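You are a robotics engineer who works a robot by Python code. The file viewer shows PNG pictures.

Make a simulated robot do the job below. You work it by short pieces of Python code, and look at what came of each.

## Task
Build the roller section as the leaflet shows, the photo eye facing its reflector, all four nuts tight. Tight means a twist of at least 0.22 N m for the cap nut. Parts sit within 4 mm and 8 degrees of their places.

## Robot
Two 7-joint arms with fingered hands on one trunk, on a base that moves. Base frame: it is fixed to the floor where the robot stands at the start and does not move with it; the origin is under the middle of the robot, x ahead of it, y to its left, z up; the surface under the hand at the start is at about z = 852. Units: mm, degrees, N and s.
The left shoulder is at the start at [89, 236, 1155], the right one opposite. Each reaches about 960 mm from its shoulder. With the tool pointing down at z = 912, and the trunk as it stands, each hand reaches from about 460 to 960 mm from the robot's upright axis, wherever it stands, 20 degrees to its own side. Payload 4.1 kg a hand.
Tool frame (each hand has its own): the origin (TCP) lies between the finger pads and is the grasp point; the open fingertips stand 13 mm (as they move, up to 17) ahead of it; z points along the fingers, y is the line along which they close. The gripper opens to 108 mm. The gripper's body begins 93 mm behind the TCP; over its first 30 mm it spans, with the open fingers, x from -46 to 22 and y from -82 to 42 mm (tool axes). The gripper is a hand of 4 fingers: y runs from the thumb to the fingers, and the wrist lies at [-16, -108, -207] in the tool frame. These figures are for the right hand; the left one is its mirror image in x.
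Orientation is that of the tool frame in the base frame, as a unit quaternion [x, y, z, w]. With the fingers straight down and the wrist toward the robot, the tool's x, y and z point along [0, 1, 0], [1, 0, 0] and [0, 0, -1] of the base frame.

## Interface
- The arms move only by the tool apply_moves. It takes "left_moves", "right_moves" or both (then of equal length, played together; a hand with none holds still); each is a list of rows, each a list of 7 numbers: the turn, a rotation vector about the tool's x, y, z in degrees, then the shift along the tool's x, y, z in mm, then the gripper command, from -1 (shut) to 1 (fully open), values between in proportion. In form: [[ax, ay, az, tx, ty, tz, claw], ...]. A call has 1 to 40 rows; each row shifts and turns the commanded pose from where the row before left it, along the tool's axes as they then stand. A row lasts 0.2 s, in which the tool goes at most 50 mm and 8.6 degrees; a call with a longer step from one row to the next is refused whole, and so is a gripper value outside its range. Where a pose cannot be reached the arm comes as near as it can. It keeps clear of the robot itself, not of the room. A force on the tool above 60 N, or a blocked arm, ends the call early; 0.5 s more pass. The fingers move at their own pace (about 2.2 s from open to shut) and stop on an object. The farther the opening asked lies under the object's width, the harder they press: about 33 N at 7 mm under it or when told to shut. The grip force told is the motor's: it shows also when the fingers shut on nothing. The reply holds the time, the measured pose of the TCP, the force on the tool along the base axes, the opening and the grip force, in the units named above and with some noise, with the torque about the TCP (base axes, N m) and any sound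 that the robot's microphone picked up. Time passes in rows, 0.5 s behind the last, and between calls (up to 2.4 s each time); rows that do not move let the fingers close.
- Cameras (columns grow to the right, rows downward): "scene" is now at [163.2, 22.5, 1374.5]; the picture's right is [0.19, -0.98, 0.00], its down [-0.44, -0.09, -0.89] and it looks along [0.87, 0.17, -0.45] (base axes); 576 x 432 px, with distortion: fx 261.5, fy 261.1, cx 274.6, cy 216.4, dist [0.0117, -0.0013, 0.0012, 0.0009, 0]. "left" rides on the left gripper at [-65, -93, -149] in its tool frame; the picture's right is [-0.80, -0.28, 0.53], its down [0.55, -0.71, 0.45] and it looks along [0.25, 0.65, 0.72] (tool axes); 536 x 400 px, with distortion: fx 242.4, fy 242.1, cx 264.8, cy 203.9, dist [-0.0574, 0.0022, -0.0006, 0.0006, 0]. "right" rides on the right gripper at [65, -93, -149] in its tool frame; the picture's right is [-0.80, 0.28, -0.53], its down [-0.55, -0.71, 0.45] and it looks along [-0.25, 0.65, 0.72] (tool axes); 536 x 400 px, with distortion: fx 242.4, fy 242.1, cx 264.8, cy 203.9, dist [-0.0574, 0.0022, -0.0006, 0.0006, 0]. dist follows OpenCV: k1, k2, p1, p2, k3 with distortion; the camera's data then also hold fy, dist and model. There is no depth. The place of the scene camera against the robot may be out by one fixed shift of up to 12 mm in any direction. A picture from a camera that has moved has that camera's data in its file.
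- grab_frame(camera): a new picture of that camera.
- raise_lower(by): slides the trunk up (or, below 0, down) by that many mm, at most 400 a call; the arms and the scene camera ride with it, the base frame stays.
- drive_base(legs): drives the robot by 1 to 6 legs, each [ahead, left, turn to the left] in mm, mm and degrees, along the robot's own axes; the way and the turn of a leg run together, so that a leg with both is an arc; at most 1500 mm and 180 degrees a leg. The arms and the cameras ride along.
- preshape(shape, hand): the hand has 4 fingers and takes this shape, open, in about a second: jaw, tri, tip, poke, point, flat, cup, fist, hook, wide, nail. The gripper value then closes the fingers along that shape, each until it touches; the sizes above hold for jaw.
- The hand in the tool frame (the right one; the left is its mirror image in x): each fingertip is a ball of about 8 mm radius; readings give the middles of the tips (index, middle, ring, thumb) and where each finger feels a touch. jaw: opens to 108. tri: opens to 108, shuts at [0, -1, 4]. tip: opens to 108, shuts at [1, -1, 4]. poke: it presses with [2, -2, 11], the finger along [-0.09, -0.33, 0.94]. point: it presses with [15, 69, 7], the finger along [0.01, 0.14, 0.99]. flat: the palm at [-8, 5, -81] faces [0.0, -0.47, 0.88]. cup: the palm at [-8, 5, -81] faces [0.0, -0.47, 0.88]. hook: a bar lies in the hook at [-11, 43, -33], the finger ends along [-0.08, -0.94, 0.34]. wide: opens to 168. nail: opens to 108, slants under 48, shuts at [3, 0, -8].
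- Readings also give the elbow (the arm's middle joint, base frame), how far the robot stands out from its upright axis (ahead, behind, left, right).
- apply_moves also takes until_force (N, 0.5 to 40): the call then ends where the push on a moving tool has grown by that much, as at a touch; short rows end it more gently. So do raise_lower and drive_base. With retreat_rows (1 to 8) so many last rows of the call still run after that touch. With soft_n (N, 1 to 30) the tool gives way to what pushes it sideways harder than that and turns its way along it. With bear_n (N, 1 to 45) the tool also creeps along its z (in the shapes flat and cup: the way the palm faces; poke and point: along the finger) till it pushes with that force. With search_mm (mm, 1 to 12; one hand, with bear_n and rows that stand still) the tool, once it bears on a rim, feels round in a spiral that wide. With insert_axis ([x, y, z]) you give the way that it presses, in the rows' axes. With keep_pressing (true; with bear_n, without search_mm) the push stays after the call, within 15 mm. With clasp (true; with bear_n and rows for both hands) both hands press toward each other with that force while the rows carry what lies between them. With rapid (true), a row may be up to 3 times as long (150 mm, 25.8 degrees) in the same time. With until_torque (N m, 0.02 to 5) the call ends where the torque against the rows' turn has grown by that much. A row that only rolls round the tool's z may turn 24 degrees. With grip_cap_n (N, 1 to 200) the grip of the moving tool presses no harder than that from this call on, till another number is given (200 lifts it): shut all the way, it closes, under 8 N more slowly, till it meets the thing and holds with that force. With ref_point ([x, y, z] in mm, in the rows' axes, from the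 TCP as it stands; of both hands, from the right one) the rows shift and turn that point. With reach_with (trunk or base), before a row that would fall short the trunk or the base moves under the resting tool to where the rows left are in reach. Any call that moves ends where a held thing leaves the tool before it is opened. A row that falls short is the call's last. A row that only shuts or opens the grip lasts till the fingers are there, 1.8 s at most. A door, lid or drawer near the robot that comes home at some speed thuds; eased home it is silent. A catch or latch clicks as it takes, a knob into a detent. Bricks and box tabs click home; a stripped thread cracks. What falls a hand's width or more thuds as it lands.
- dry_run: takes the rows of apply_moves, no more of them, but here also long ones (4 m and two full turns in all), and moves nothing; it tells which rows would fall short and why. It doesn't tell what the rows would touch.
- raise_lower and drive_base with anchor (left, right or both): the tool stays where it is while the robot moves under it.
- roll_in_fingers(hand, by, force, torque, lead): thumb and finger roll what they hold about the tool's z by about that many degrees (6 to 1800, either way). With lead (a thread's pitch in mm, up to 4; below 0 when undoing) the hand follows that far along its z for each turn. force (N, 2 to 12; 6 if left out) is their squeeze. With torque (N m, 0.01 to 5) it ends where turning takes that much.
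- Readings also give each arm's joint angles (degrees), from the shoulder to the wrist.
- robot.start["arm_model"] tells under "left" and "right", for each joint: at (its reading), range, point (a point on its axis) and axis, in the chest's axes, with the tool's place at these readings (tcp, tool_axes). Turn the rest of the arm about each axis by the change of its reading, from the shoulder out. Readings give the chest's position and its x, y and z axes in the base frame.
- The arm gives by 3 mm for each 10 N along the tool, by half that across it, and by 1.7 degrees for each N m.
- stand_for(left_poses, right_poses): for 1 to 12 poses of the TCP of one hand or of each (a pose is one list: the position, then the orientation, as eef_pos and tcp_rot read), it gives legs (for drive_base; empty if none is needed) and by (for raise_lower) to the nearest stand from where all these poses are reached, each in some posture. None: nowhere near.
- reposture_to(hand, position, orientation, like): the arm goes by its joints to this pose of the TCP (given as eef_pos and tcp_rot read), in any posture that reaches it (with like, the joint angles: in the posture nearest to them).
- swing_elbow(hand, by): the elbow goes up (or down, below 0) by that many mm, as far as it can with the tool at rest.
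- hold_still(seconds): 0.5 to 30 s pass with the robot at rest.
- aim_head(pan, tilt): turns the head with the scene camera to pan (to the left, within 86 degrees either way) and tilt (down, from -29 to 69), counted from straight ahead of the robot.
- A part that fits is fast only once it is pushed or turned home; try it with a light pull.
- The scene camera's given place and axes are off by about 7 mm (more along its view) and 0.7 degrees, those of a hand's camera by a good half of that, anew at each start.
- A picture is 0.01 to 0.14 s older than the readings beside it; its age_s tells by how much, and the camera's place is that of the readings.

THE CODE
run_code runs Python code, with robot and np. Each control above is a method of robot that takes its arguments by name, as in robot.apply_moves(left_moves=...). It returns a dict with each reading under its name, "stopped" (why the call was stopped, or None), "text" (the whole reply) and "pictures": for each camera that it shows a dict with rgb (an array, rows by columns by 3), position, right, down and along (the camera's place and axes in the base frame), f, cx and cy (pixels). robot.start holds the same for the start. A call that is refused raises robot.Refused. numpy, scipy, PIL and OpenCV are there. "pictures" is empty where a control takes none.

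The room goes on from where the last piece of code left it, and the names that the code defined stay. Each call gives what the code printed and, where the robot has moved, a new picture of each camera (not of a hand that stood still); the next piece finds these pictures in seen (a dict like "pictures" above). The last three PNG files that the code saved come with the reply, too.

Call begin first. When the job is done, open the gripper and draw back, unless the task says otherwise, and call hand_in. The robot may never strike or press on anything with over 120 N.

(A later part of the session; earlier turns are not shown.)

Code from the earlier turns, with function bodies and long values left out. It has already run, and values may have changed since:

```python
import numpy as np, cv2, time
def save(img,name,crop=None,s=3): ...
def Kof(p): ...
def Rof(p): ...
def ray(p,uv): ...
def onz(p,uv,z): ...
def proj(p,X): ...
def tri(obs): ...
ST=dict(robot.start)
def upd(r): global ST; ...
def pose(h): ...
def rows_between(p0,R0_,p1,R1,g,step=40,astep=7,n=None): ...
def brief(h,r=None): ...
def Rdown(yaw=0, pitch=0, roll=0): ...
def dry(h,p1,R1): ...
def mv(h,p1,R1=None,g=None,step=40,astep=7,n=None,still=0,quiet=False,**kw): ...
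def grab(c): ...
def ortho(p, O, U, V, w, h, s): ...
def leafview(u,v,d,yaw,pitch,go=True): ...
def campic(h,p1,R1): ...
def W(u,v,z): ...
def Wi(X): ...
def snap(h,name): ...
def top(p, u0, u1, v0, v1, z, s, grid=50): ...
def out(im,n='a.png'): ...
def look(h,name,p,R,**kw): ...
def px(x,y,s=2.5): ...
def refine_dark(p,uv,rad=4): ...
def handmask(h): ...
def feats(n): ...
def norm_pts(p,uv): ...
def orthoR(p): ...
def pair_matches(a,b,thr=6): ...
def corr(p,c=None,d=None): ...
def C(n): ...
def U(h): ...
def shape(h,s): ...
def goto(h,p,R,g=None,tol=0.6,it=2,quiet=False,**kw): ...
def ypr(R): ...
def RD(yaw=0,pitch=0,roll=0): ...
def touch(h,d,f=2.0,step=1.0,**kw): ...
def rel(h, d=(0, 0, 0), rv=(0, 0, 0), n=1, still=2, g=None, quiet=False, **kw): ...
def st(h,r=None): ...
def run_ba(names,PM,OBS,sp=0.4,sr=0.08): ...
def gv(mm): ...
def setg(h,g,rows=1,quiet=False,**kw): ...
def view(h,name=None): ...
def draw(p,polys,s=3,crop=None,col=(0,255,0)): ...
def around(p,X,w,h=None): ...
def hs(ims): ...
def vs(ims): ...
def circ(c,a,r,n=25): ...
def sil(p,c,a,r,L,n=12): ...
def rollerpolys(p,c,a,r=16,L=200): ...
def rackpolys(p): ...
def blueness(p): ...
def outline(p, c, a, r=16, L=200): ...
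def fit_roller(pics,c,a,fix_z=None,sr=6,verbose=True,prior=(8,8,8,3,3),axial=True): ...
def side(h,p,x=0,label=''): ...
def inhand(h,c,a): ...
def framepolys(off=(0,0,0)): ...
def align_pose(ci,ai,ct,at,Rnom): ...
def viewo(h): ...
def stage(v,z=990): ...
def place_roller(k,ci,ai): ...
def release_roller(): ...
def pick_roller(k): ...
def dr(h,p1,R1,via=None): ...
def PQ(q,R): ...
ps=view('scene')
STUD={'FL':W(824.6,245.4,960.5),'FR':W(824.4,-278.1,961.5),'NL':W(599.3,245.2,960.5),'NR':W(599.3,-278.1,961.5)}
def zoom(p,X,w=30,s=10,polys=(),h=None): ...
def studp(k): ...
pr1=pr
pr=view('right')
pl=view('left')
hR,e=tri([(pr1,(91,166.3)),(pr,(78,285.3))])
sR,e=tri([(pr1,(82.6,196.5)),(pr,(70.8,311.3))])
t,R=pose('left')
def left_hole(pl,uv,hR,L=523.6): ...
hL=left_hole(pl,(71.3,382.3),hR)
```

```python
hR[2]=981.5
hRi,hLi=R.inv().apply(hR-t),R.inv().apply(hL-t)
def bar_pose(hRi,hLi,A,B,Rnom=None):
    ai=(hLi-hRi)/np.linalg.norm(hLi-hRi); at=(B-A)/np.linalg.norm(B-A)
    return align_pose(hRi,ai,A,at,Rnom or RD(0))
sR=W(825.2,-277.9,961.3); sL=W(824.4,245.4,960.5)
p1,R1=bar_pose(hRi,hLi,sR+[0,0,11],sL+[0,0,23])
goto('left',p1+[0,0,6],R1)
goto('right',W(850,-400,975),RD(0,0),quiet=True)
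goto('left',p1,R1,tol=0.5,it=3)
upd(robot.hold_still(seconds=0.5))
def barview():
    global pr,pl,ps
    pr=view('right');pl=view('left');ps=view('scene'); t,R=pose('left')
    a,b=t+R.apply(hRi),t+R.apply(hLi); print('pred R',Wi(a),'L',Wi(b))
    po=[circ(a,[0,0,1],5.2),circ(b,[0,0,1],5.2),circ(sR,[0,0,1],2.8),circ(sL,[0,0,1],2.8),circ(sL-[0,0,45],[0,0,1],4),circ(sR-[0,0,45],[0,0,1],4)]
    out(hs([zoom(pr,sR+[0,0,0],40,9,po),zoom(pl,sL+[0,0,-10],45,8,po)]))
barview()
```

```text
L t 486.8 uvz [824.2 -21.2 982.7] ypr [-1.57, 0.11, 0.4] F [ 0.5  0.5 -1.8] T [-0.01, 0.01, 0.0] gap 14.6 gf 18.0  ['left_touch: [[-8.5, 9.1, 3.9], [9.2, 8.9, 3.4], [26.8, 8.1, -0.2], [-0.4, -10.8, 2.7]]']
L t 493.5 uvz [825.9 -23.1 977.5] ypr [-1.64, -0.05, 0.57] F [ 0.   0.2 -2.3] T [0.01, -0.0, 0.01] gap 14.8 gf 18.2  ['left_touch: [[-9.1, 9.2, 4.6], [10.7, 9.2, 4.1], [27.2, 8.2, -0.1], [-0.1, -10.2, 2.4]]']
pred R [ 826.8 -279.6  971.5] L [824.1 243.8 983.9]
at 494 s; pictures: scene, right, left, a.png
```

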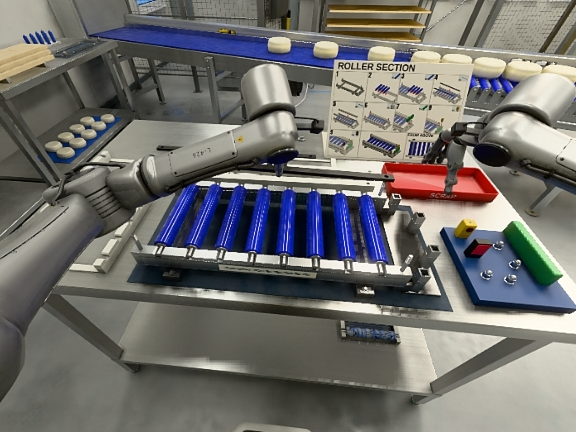

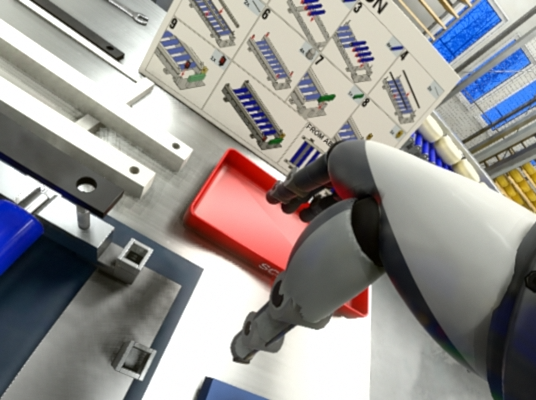

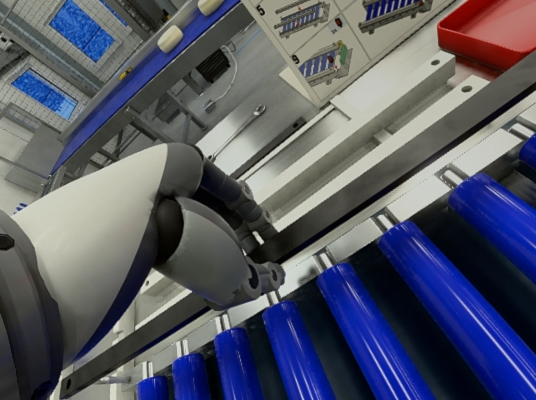

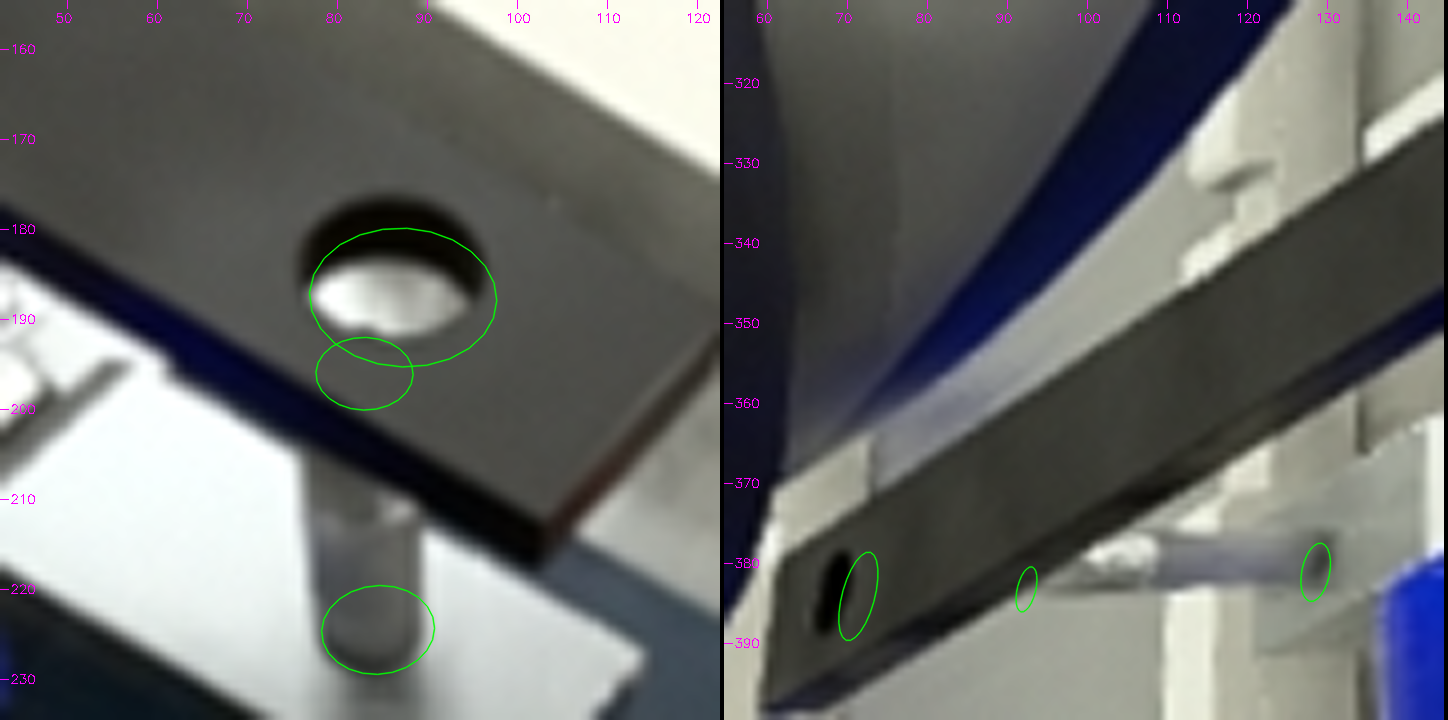

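```python
for z in(970,972,974,976): print(z,Wi(onz(pr,(86.3,184.2),z)))
out(hs([zoom(ps,sR+[0,0,5],20,18,[circ(sR,[0,0,1],2.8)]),zoom(pr,sR+[0,0,0],25,14)]))
```

```text
970 [ 828.9 -277.3  970. ]
972 [ 828. -278.  972.]
974 [ 827.1 -278.8  974. ]
976 [ 826.1 -279.5  976. ]
at 494 s; pictures: a.png
```

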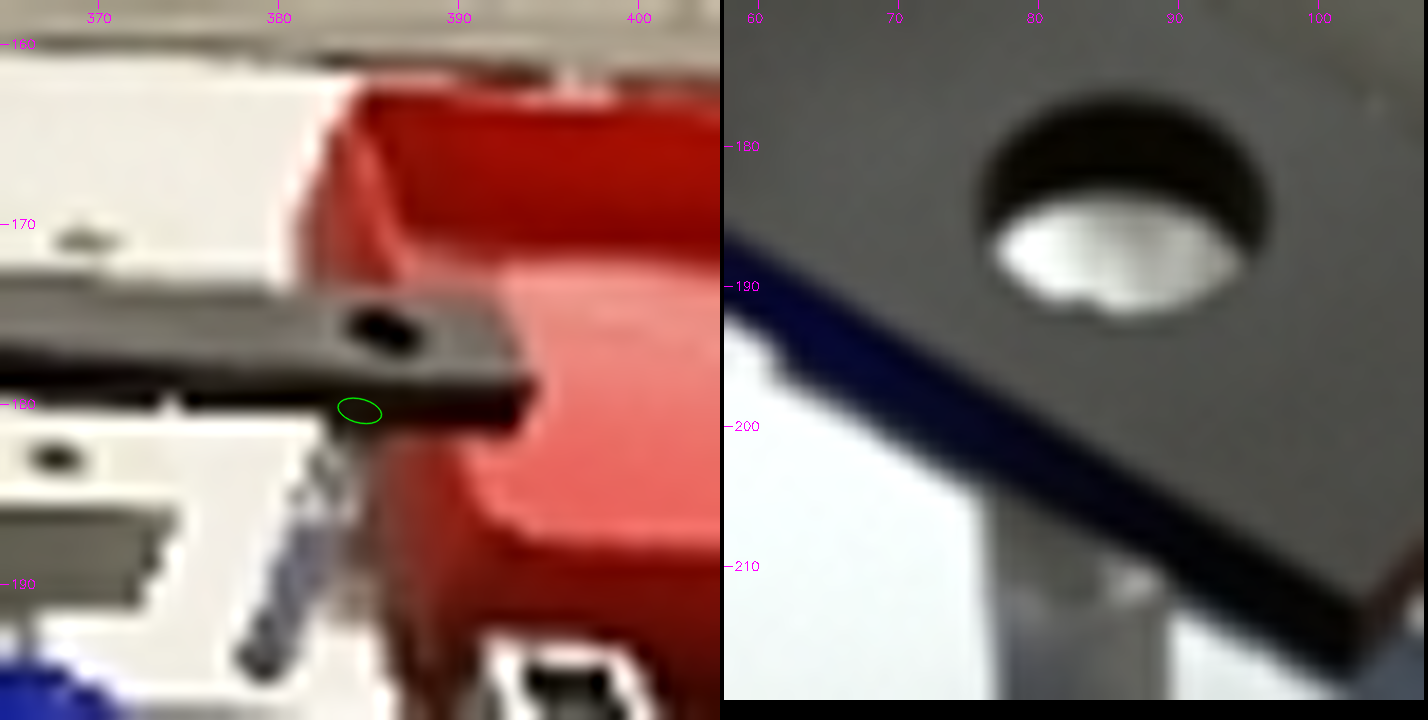

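```python
hR,e=tri([(pr,(86.3,184.2)),(ps,(386.2,175.9))]);print(Wi(hR),e)
t,R=pose('left'); hL=left_hole(pl,(68.5,383.6),hR);print(Wi(hL))
hRi,hLi=R.inv().apply(hR-t),R.inv().apply(hL-t)
p1,R1=bar_pose(hRi,hLi,sR+[0,0,8.5],sL+[0,0,22])
goto('left',p1,R1,tol=0.7,it=2)
upd(robot.hold_still(seconds=0.5))
barview()
```

```text
[ 827.3 -278.6  973.2] [0.30152164030803164, 0.07306593551686874]
[824.9 244.8 986.3]
L t 496.7 uvz [825.3 -23.9 974.8] ypr [-1.64, -0.08, 0.09] F [ 0.   2.1 -1.1] T [0.04, 0.0, -0.04] gap 14.7 gf 17.7  ['left_touch: [[-8.3, 9.5, 3.4], [9.5, 9.3, 3.4], [27.1, 8.3, -0.5], [0.2, -11.0, 3.5]]']
pred R [ 826.8 -279.4  972. ] L [824.4 244.1 982.2]
at 497 s; pictures: scene, left, a.png
```

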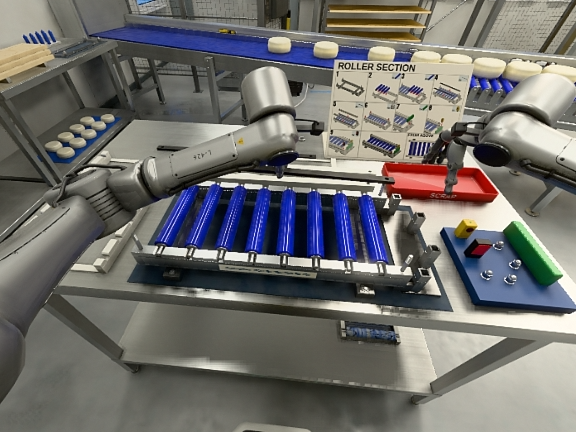

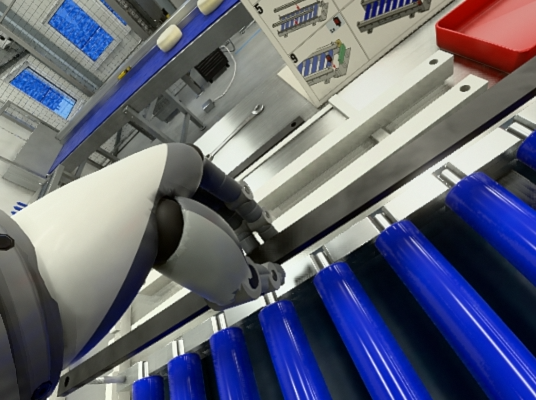

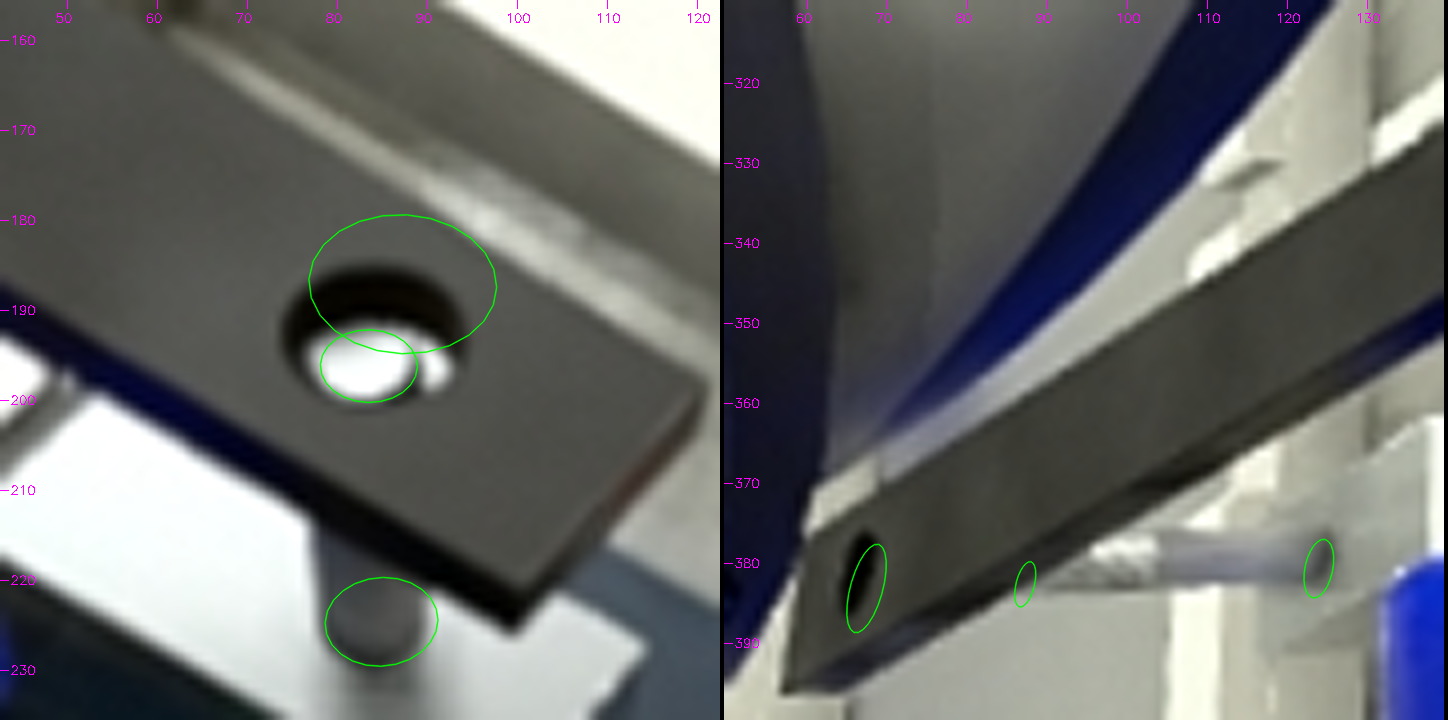

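```python
r=rel('left',(0,0.8,-9),n=5,still=2,until_force=4)
upd(robot.hold_still(seconds=0.5))
barview()
```

```text
L t 499.1 uvz [825.9 -21.9 965.5] ypr [-1.64, -0.08, 0.09] F [-0.7  0.2 -1.7] T [0.01, 0.04, -0.06] gap 15.5 gf 18.2  ['left_mean force: [0.27, 0.65, -1.54]', 'left_touch: [[-7.8, 9.9, 4.2], [10.0, 8.9, 4.5], [26.6, 8.1, 0.4], [0.5, -11.6, 2.5]]']
pred R [ 826.8 -277.3  963.4] L [825.8 246.2 972.2]
at 500 s; pictures: scene, left, a.png
```

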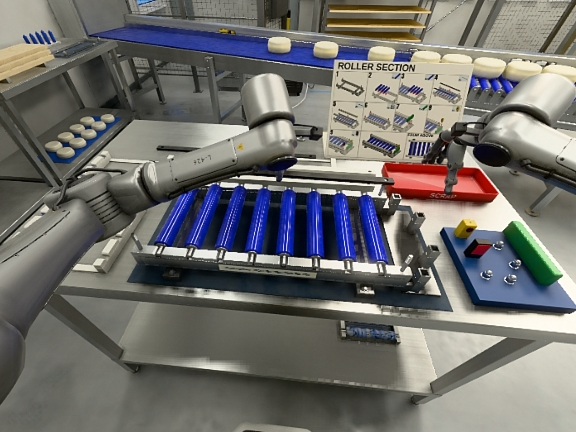

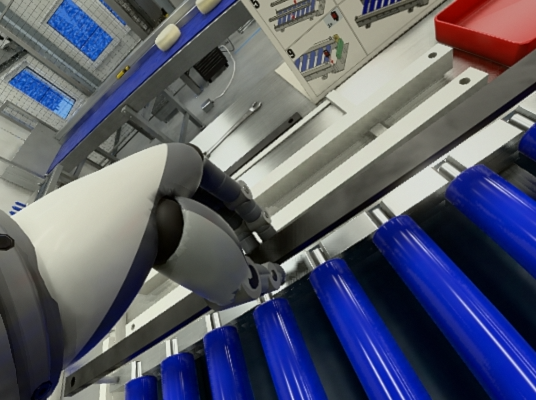

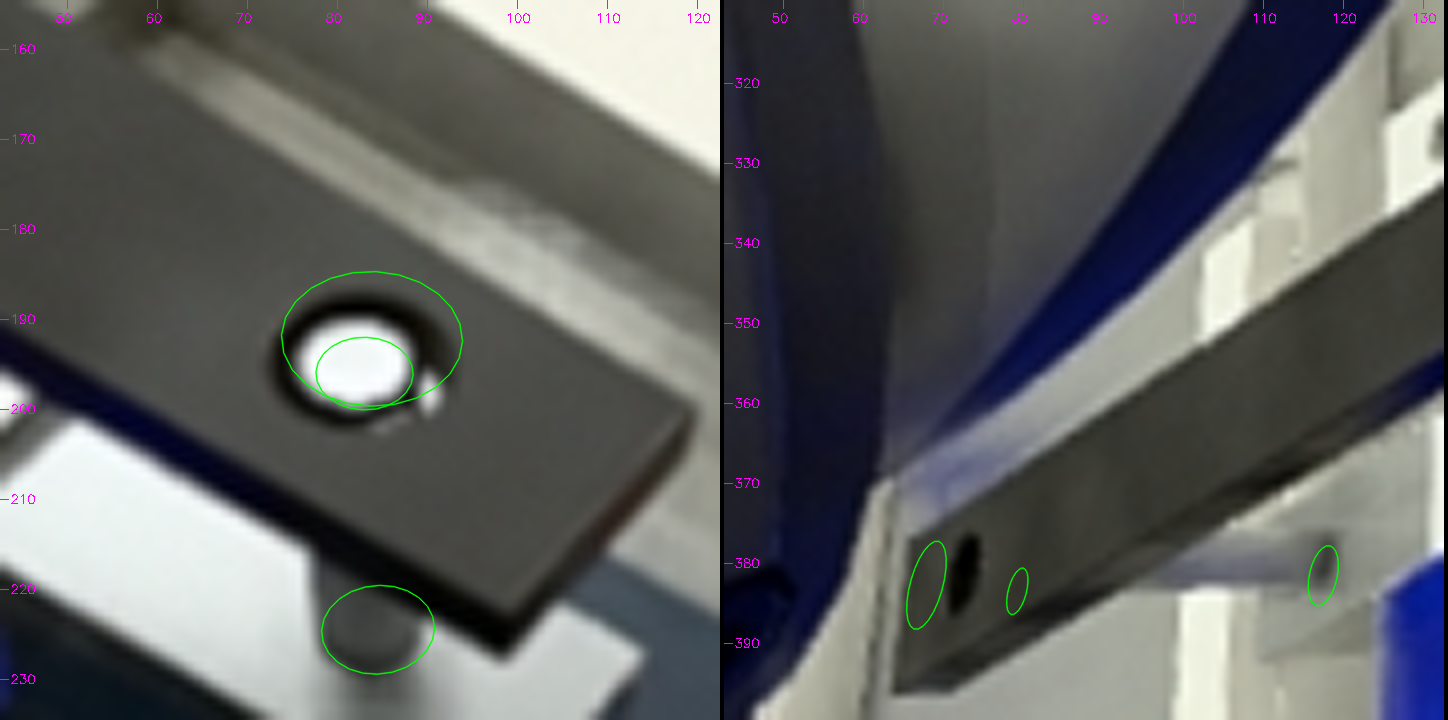

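```python
r=rel('left',(-0.8,0.4,0),rv=(0,0,0.12),n=1,still=2)
r=rel('left',(0,0,-8),n=5,still=2,until_force=4)
upd(robot.hold_still(seconds=0.5))
barview()
```

```text
L t 500.7 uvz [824.7 -20.7 967.1] ypr [-1.81, -0.08, 0.09] F [ 2.5 -0.6 -1.9] T [-0.01, -0.03, -0.08] gap 15.2 gf 17.9  ['left_mean force: [2.45, -0.25, -1.44]', 'left_touch: [[-8.2, 8.8, 3.2], [9.8, 9.0, 3.8], [25.2, 8.2, 0.1], [-0.6, -10.9, 2.6]]']
L t 502.6 uvz [825.5 -21.4 957.9] ypr [-1.64, -0.08, 0.09] F [ 0.3  0.1 -1.8] T [-0.03, -0.01, 0.01] gap 15.0 gf 18.3  ['left_mean force: [0.09, -0.19, -1.11]', 'left_touch: [[-9.0, 9.5, 4.4], [8.8, 9.0, 4.7], [27.1, 8.5, -1.0], [-0.4, -11.2, 3.0]]']
pred R [ 827.1 -276.9  955.9] L [824.6 246.6 964.7]
at 503 s; pictures: scene, left, a.png
```

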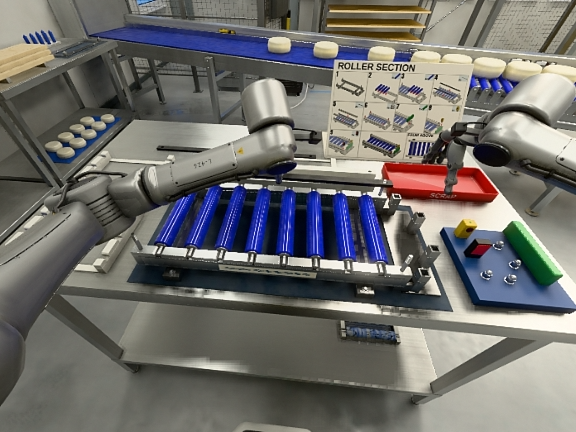

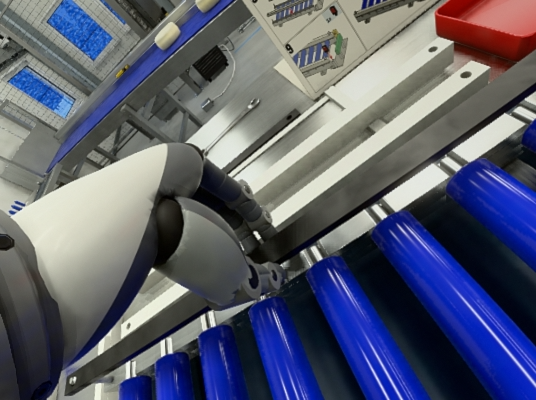

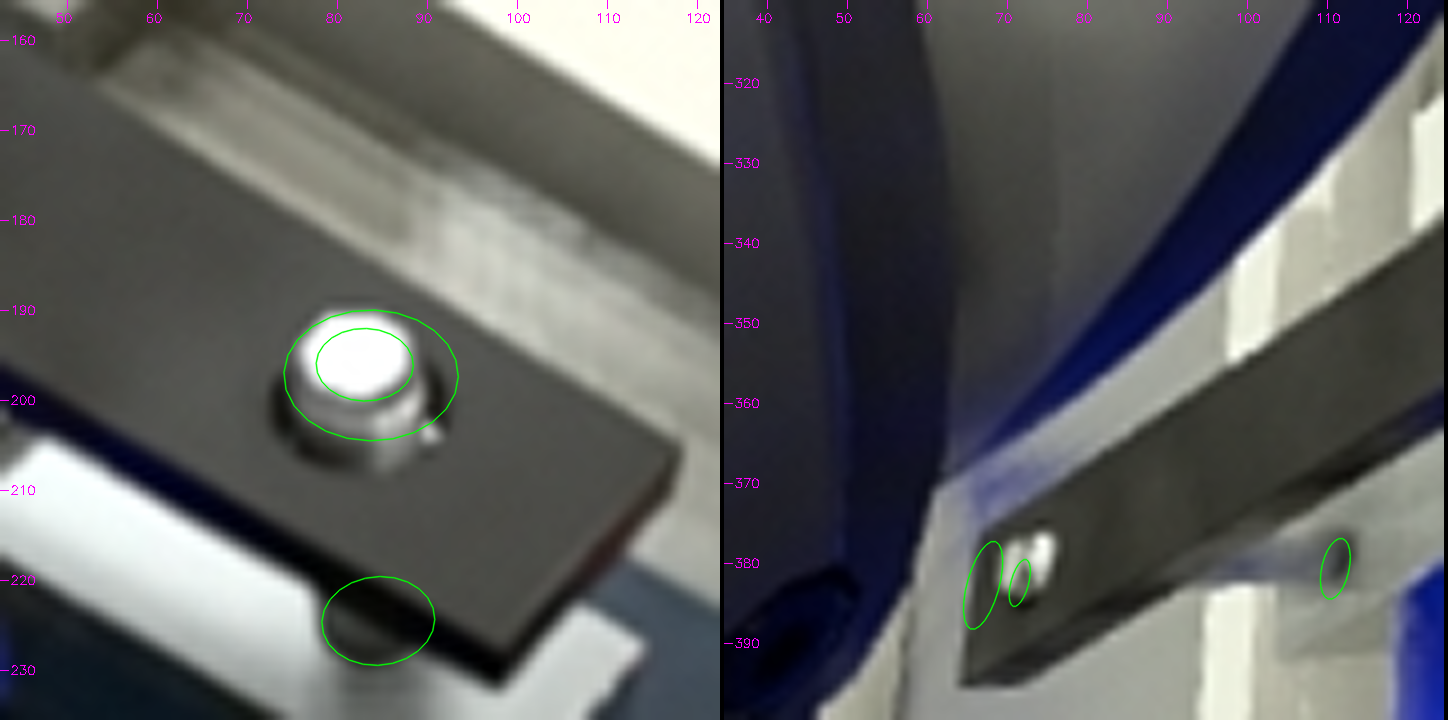

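```python
r=rel('left',(0,0,-37),n=14,still=2,until_force=5)
barview()
```

```text
L t 504.6 uvz [824.9 -22.7 951.8] ypr [-1.64, -0.08, 0.09] F [ 0.6 -0.2  2.1] T [0.01, -0.01, 0.01] gap 15.0 gf 17.8 STOP stopped in row 5 (left hand): the force on the tool changed by as much as was asked; the commanded pose now lies on the row's line, as far along as the tool got ['left_touch: [[-9.3, 9.3, 4.2], [8.6, 8.1, 4.3], [26.8, 7.5, 0.5], [-0.5, -10.8, 3.1]]']
pred R [ 826.3 -278.2  949.7] L [823.9 245.3 958.5]
at 505 s; pictures: scene, left, a.png
```

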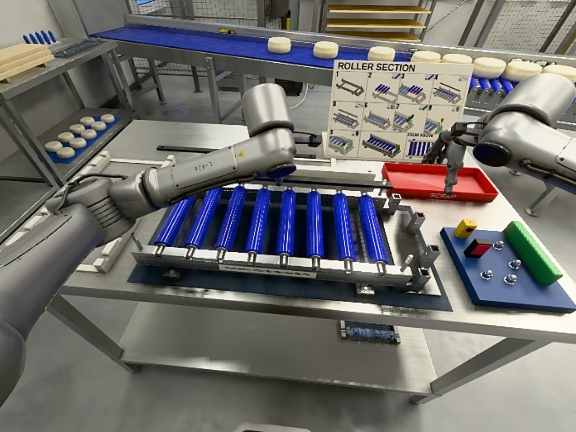

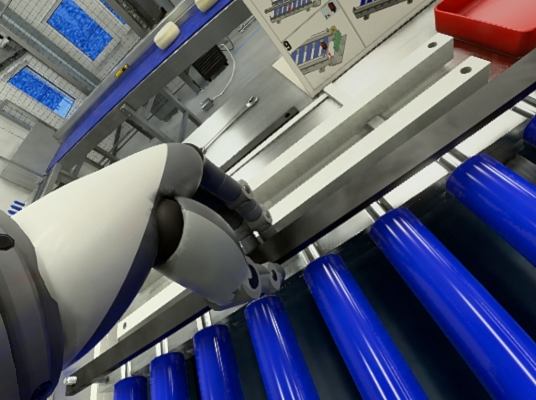

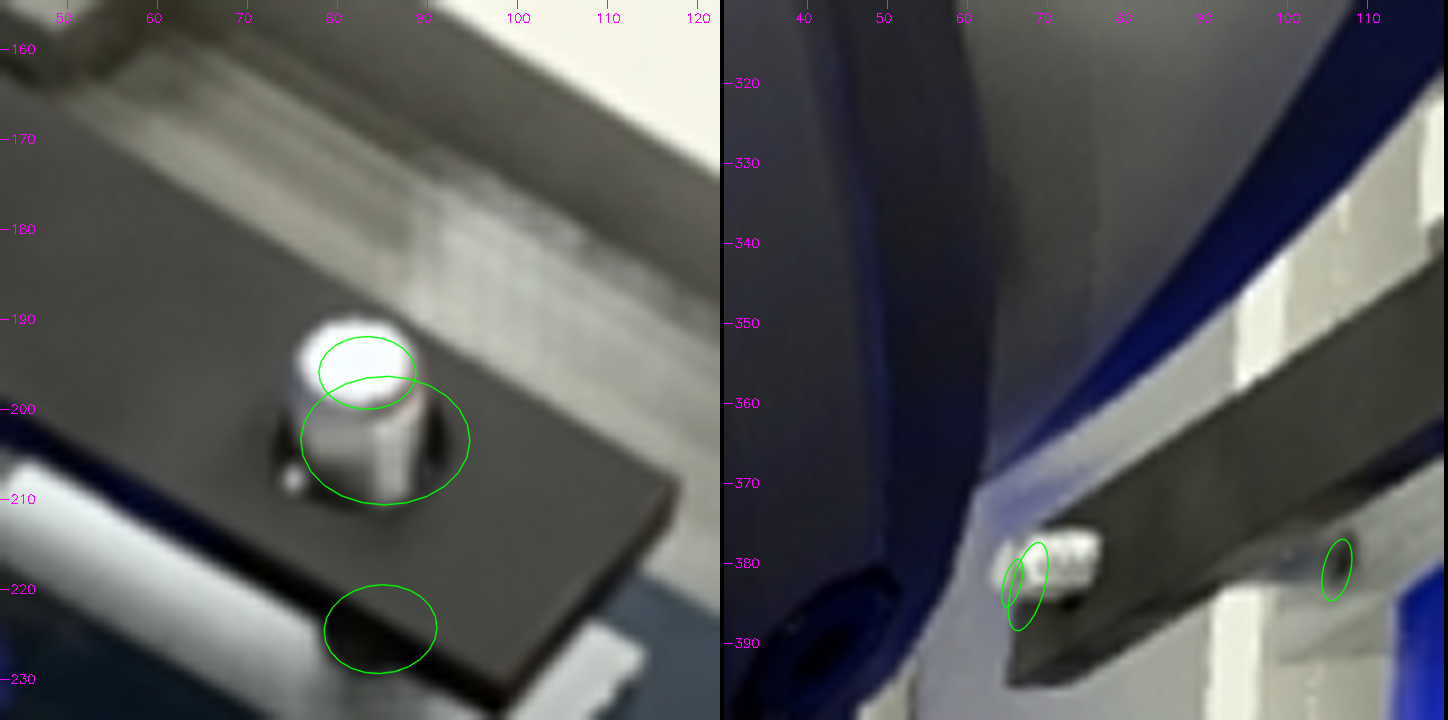

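```python
r=rel('left',(1.0,0.4,1),n=1,still=2)
r=rel('left',(0,0,-31),n=14,still=2,until_force=5)
barview()
```

```text
L t 505.8 uvz [825.1 -22.  952.3] ypr [-1.64, -0.08, 0.09] F [-0.1  0.1 -1.9] T [-0.01, 0.03, 0.01] gap 15.0 gf 18.1  ['left_mean force: [0.64, -0.1, -1.3]', 'left_touch: [[-8.9, 8.2, 4.0], [8.9, 9.3, 4.0], [27.2, 8.1, -0.5], [-0.1, -11.2, 2.8]]']
L t 508.1 uvz [826.  -20.5 937.1] ypr [-1.64, -0.15, 0.17] F [ 0.3 -0.7 -0.2] T [-0.04, -0.0, 0.0] gap 15.4 gf 17.8 STOP stopped in row 9 (left hand): the force on the tool changed by as much as was asked; the commanded pose now lies on the row's line, as far along as the tool got ['left_touch: [[-9.0, 9.5, 3.9], [8.9, 9.1, 3.4], [27.2, 8.3, -0.1], [-0.4, -11.4, 2.0]]']
pred R [ 827.5 -275.9  934.6] L [825.1 247.6 944.2]
at 508 s; pictures: scene, left, a.png
```

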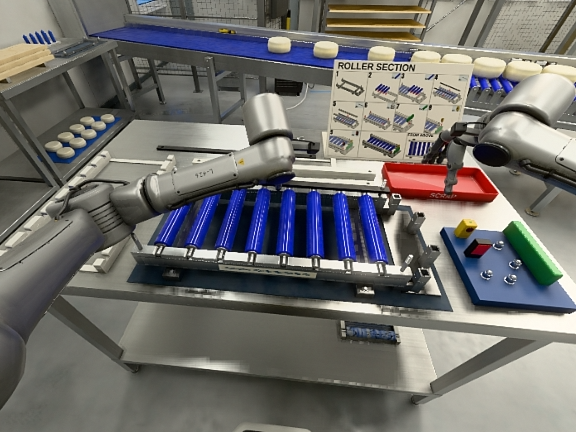

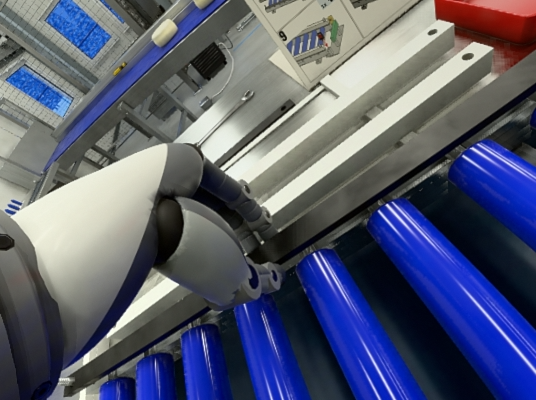

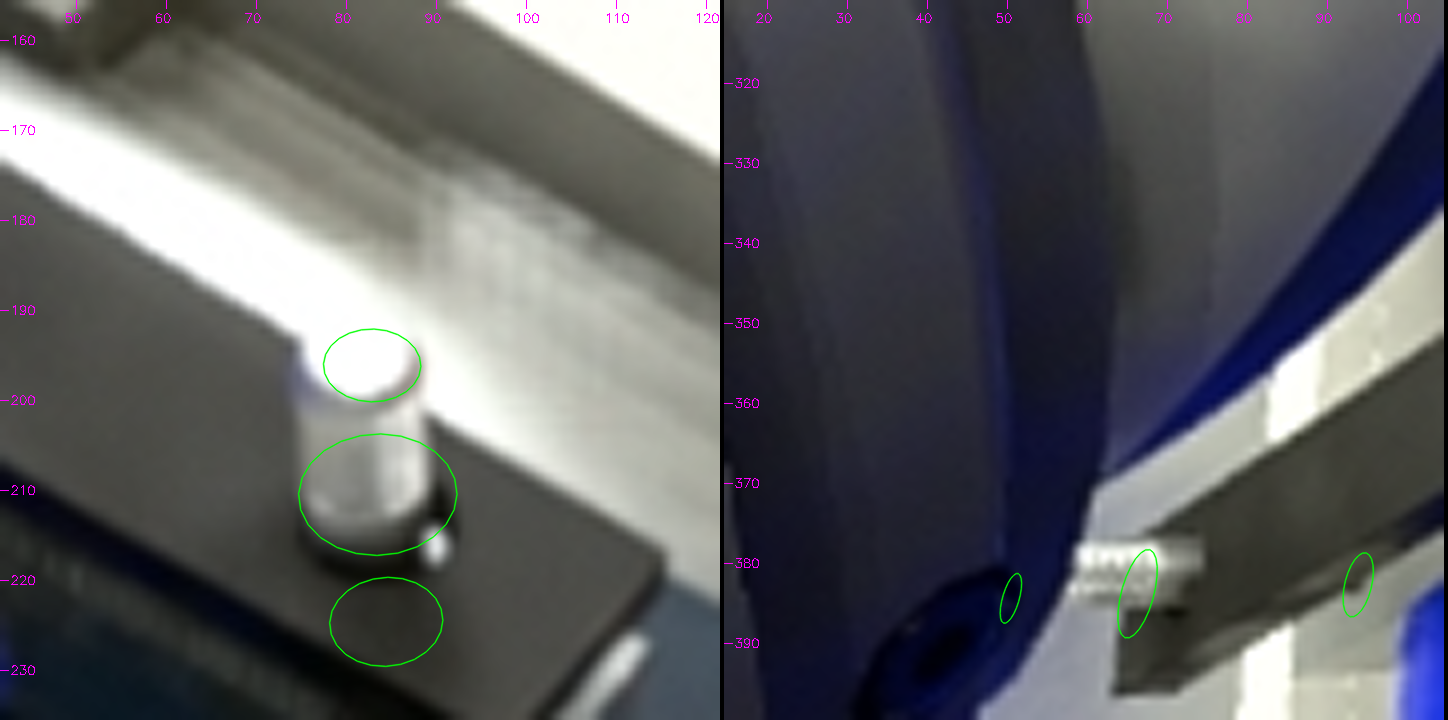

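```python
for i in range(6):
    r=rel('left',(0,0,-3),n=2,still=2)
    if ST['left_wrist_force'][2]>5: break
barview()
```

```text
L t 509.4 uvz [826.4 -21.8 934.6] ypr [-1.64, -0.08, 0.09] F [-0.1 -0.2 -1.2] T [-0.01, 0.0, 0.01] gap 15.0 gf 18.1  ['left_mean force: [-0.17, 0.03, -1.62]', 'left_touch: [[-9.2, 9.2, 3.6], [9.1, 8.2, 4.2], [25.0, 7.6, 0.3], [0.2, -10.9, 3.4]]']
L t 510.7 uvz [826.4 -21.8 932. ] ypr [-1.64, -0.08, 0.09] F [-0.3  1.1 -1. ] T [-0.02, 0.01, -0.02] gap 15.6 gf 17.9  ['left_mean force: [0.21, -0.12, -1.25]', 'left_touch: [[-8.9, 9.4, 4.6], [9.3, 8.8, 3.7], [26.1, 8.0, 1.1], [-0.2, -10.6, 3.0]]']
L t 512.0 uvz [825.2 -21.3 928.5] ypr [-1.64, -0.08, 0.09] F [ 0.1 -0.6 -1.5] T [-0.05, -0.0, -0.03] gap 15.8 gf 18.1  ['left_mean force: [0.08, -0.03, -1.52]', 'left_touch: [[-9.2, 8.7, 4.0], [9.0, 7.7, 4.3], [27.5, 7.6, -1.1], [0.1, -11.3, 2.3]]']
L t 513.3 uvz [826.1 -22.5 926.4] ypr [-1.64, -0.08, 0.09] F [-0.1 -0.7 -1.9] T [-0.02, -0.01, -0.02] gap 15.8 gf 17.9  ['left_mean force: [0.13, -0.14, -1.4]', 'left_touch: [[-9.1, 8.7, 3.5], [9.2, 7.6, 4.1], [26.8, 8.1, 0.3], [-0.1, -12.0, 2.9]]']
L t 514.6 uvz [826.1 -20.1 923.7] ypr [-1.64, -0.08, 0.09] F [ 0.7  0.1 -1.3] T [-0.02, 0.0, 0.0] gap 15.5 gf 18.0  ['left_mean force: [0.37, -0.02, -0.56]', 'left_touch: [[-8.8, 8.4, 4.3], [8.8, 8.7, 3.6], [27.0, 8.6, -0.8], [0.7, -11.6, 3.5]]']
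L t 515.9 uvz [826.1 -20.2 923.2] ypr [-1.64, 0.01, 0.16] F [-0.1 -0.1  3.7] T [-0.03, -0.01, 0.03] gap 15.7 gf 18.2  ['left_mean force: [0.93, 0.42, 4.05]', 'left_touch: [[-9.1, 9.2, 3.9], [8.5, 8.9, 4.1], [27.3, 7.8, -0.3], [-0.5, -11.0, 3.5]]']
pred R [ 827.5 -275.6  920.8] L [825.1 247.9 930.2]
at 516 s; pictures: scene, left, a.png
```

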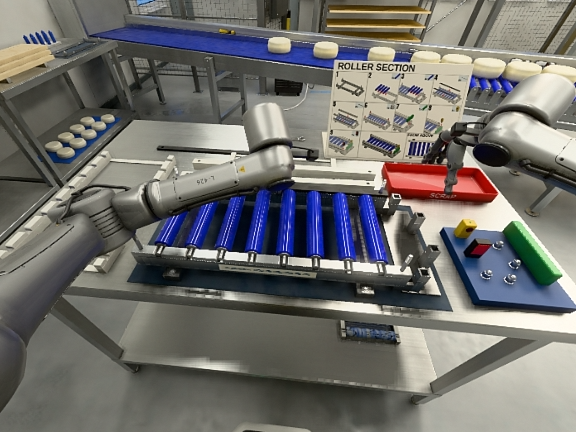

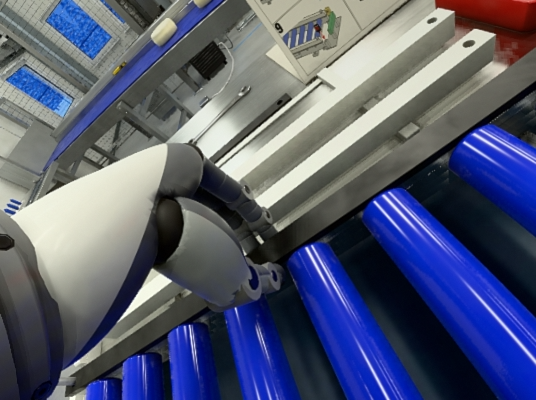

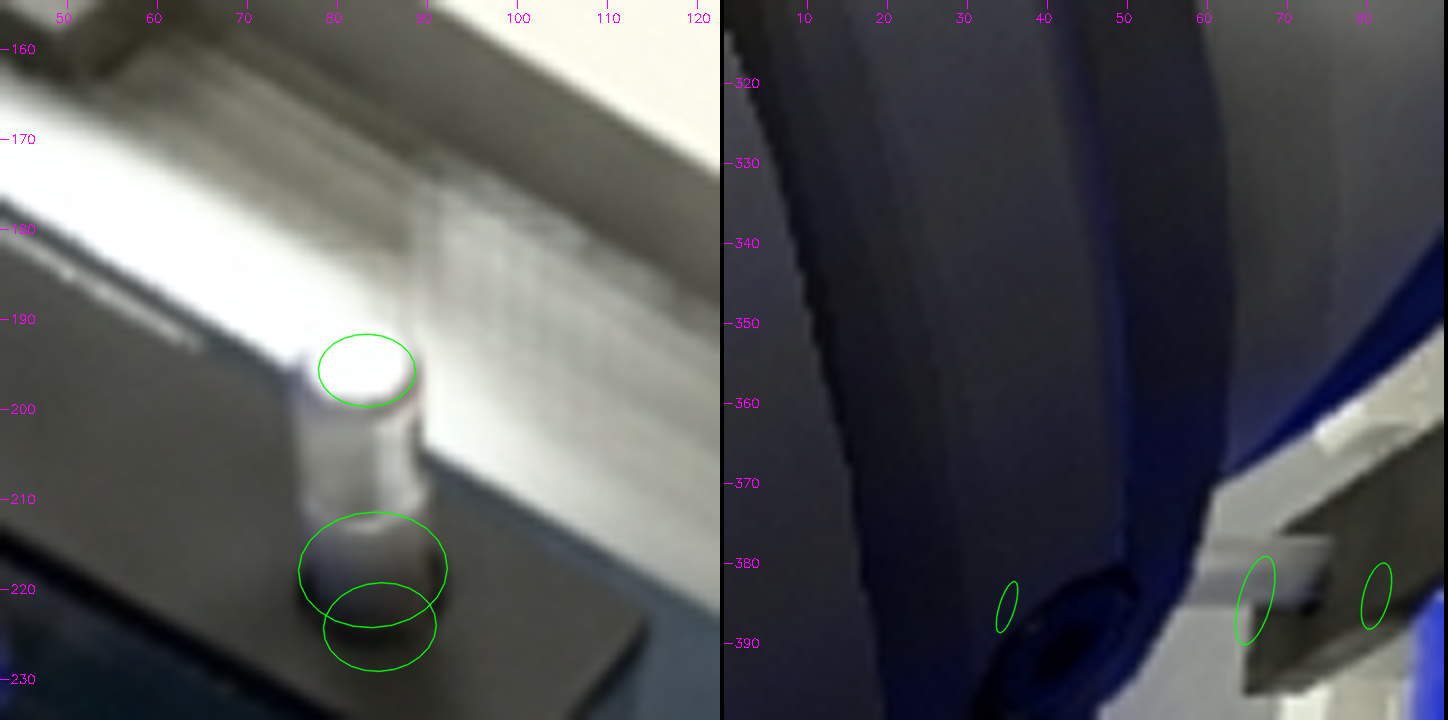

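```python
setg('left',gv(34),rows=2)
rel('left',(0,0,25),n=4,still=0,quiet=True); rel('left',(0,0,80),n=2,still=0,quiet=True)
mv('left',W(850,150,1040),RD(0,0),quiet=True)
mv('right',W(760,-430,1100),RD(0,0),quiet=True)
ps=view('scene');pl=view('left')
out(draw(ps,[],5,(150,130,430,220)),'a.png')
r=upd(robot.drive_base(legs=[[70,0,0]])); print(r['stopped'],ST['robot x, y, heading'],Wi([*ST['robot x, y, heading'][:2],0])); st('left',r)
dr('left',W(1081,200,864),RD(0));dr('left',W(1081,245,864),RD(0))
```

```text
L t 518.4 uvz [826.1 -20.3 923.5] ypr [-1.64, -0.08, 0.09] F [-0.3  0.6  0.1] T [-0.01, -0.01, 0.03] gap 35.9 gf 0.1  ['left_mean force: [0.11, 0.22, 0.37]']
[[-9.1, 25.6, 4.0], [10.3, 24.6, 4.2], [27.4, 25.1, 0.3], [1.5, -26.0, 3.5]]
None [229.4, -28.8, 8.7] [222.4 -63.2   0. ]
L t 525.8 uvz [ 917.6  147.  1043.1] ypr [-0.1, -0.06, 0.25] F [0.3 0.5 1.5] T [-0.02, 0.0, 0.02] gap 35.9 gf 0.0  
left [1081.  200.  864.] every row is in reach
left [1081.  245.  864.] every row is in reach
at 526 s; pictures: scene, right, left, a.png
```

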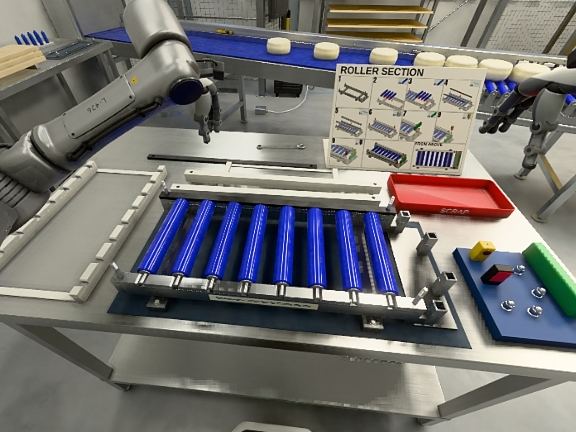

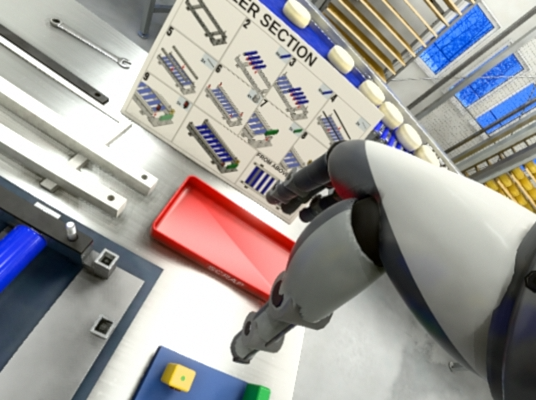

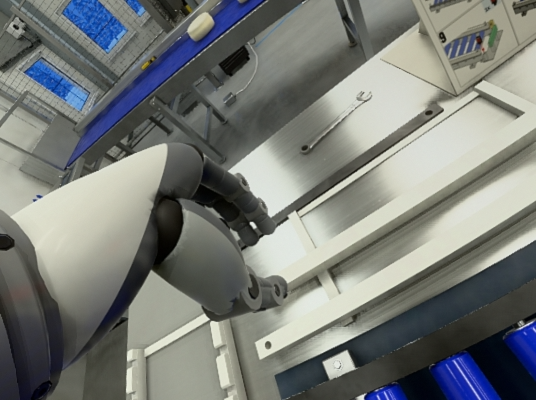

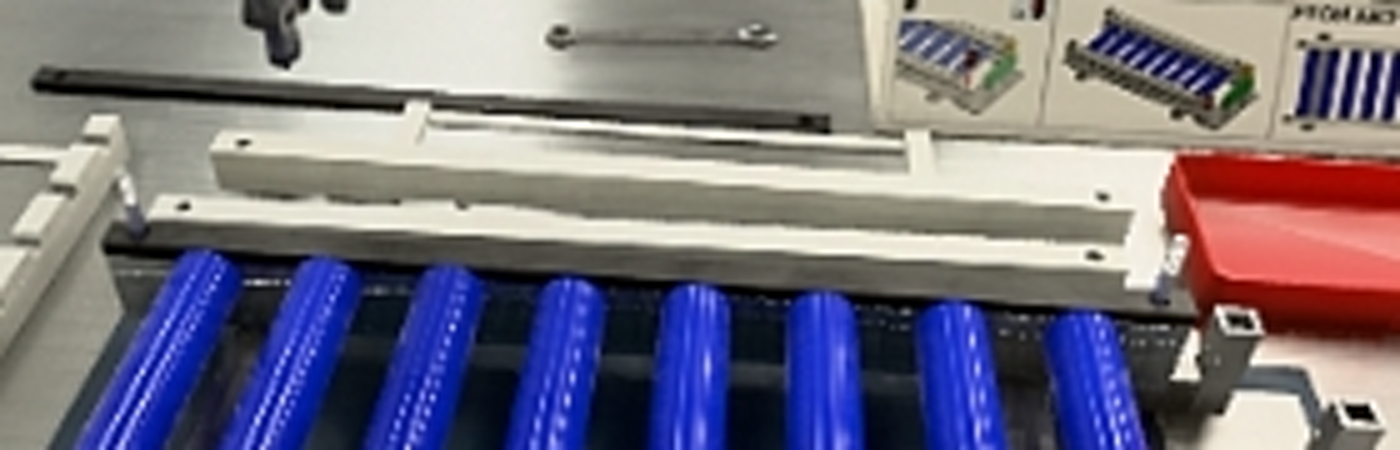

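```python
mv('left',W(1075,205,980),RD(0),g=gv(32),quiet=True)
goto('left',W(1081,205,900),RD(0))
upd(robot.hold_still(seconds=0.5));pl=view('left')
out(top(pl,1020,1130,-160,460,858,2.4))
```

```text
L t 531.1 uvz [1081.   206.6  900.2] ypr [0.22, 0.15, -0.17] F [-0.6  0.4  0.1] T [-0.02, 0.0, 0.01] gap 32.0 gf 0.1
at 532 s; pictures: scene, left, a.png
```

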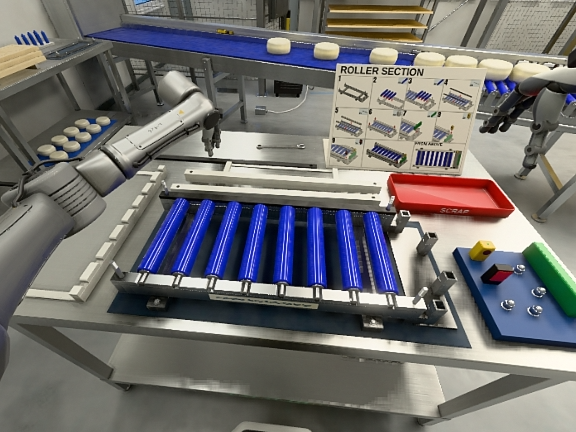

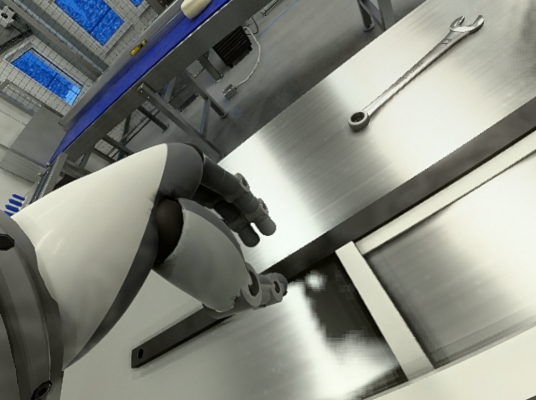

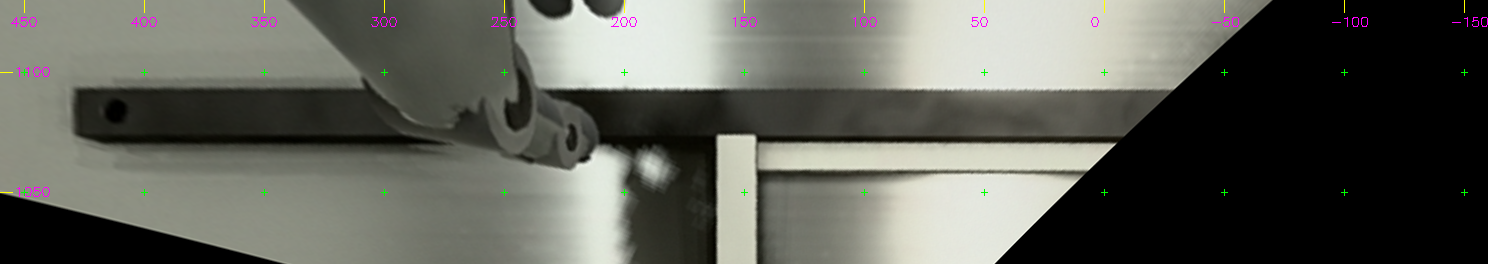

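```python
goto('left',W(1083,205,880),RD(0),quiet=True)
r=mv('left',W(1083,205,860),RD(0),step=1.5,quiet=True,until_force=3,still=1); st('left',r); print(ST['left_fingertips'])
r=rel('left',(0,0,-1),still=3); print(ST['left_fingertips'])
```

```text
L t 537.0 uvz [1082.7  204.3  862.6] ypr [-0.26, -0.32, 0.02] F [1.3 0.5 0.6] T [0.02, -0.03, 0.03] gap 31.7 gf 0.1 STOP stopped in row 14 (left hand): the force on the tool changed by as much as was asked; the commanded pose now lies on the row's line, as far along as the tool got ['left_touch: [-, [13.4, 21.5, 13.8], -, -]']
[[-9.6, 24.1, 4.3], [10.0, 24.2, 4.3], [27.4, 24.6, -0.5], [1.9, -24.0, 2.9]]
L t 538.0 uvz [1082.9  204.4  862.3] ypr [-0.26, -0.34, -0.14] F [ 0.2 -0.1  2.2] T [0.0, 0.0, 0.01] gap 32.3 gf 0.1  ['left_mean force: [-0.06, -0.52, 1.7]', 'left_touch: [[-12.9, 24.0, 13.3], [14.5, 20.9, 13.5], -, [-1.9, -28.6, 13.9]]']
[[-9.6, 24.1, 4.3], [9.8, 23.3, 4.5], [27.4, 24.6, -0.5], [1.9, -24.0, 2.9]]
at 538 s; pictures: scene, left
```

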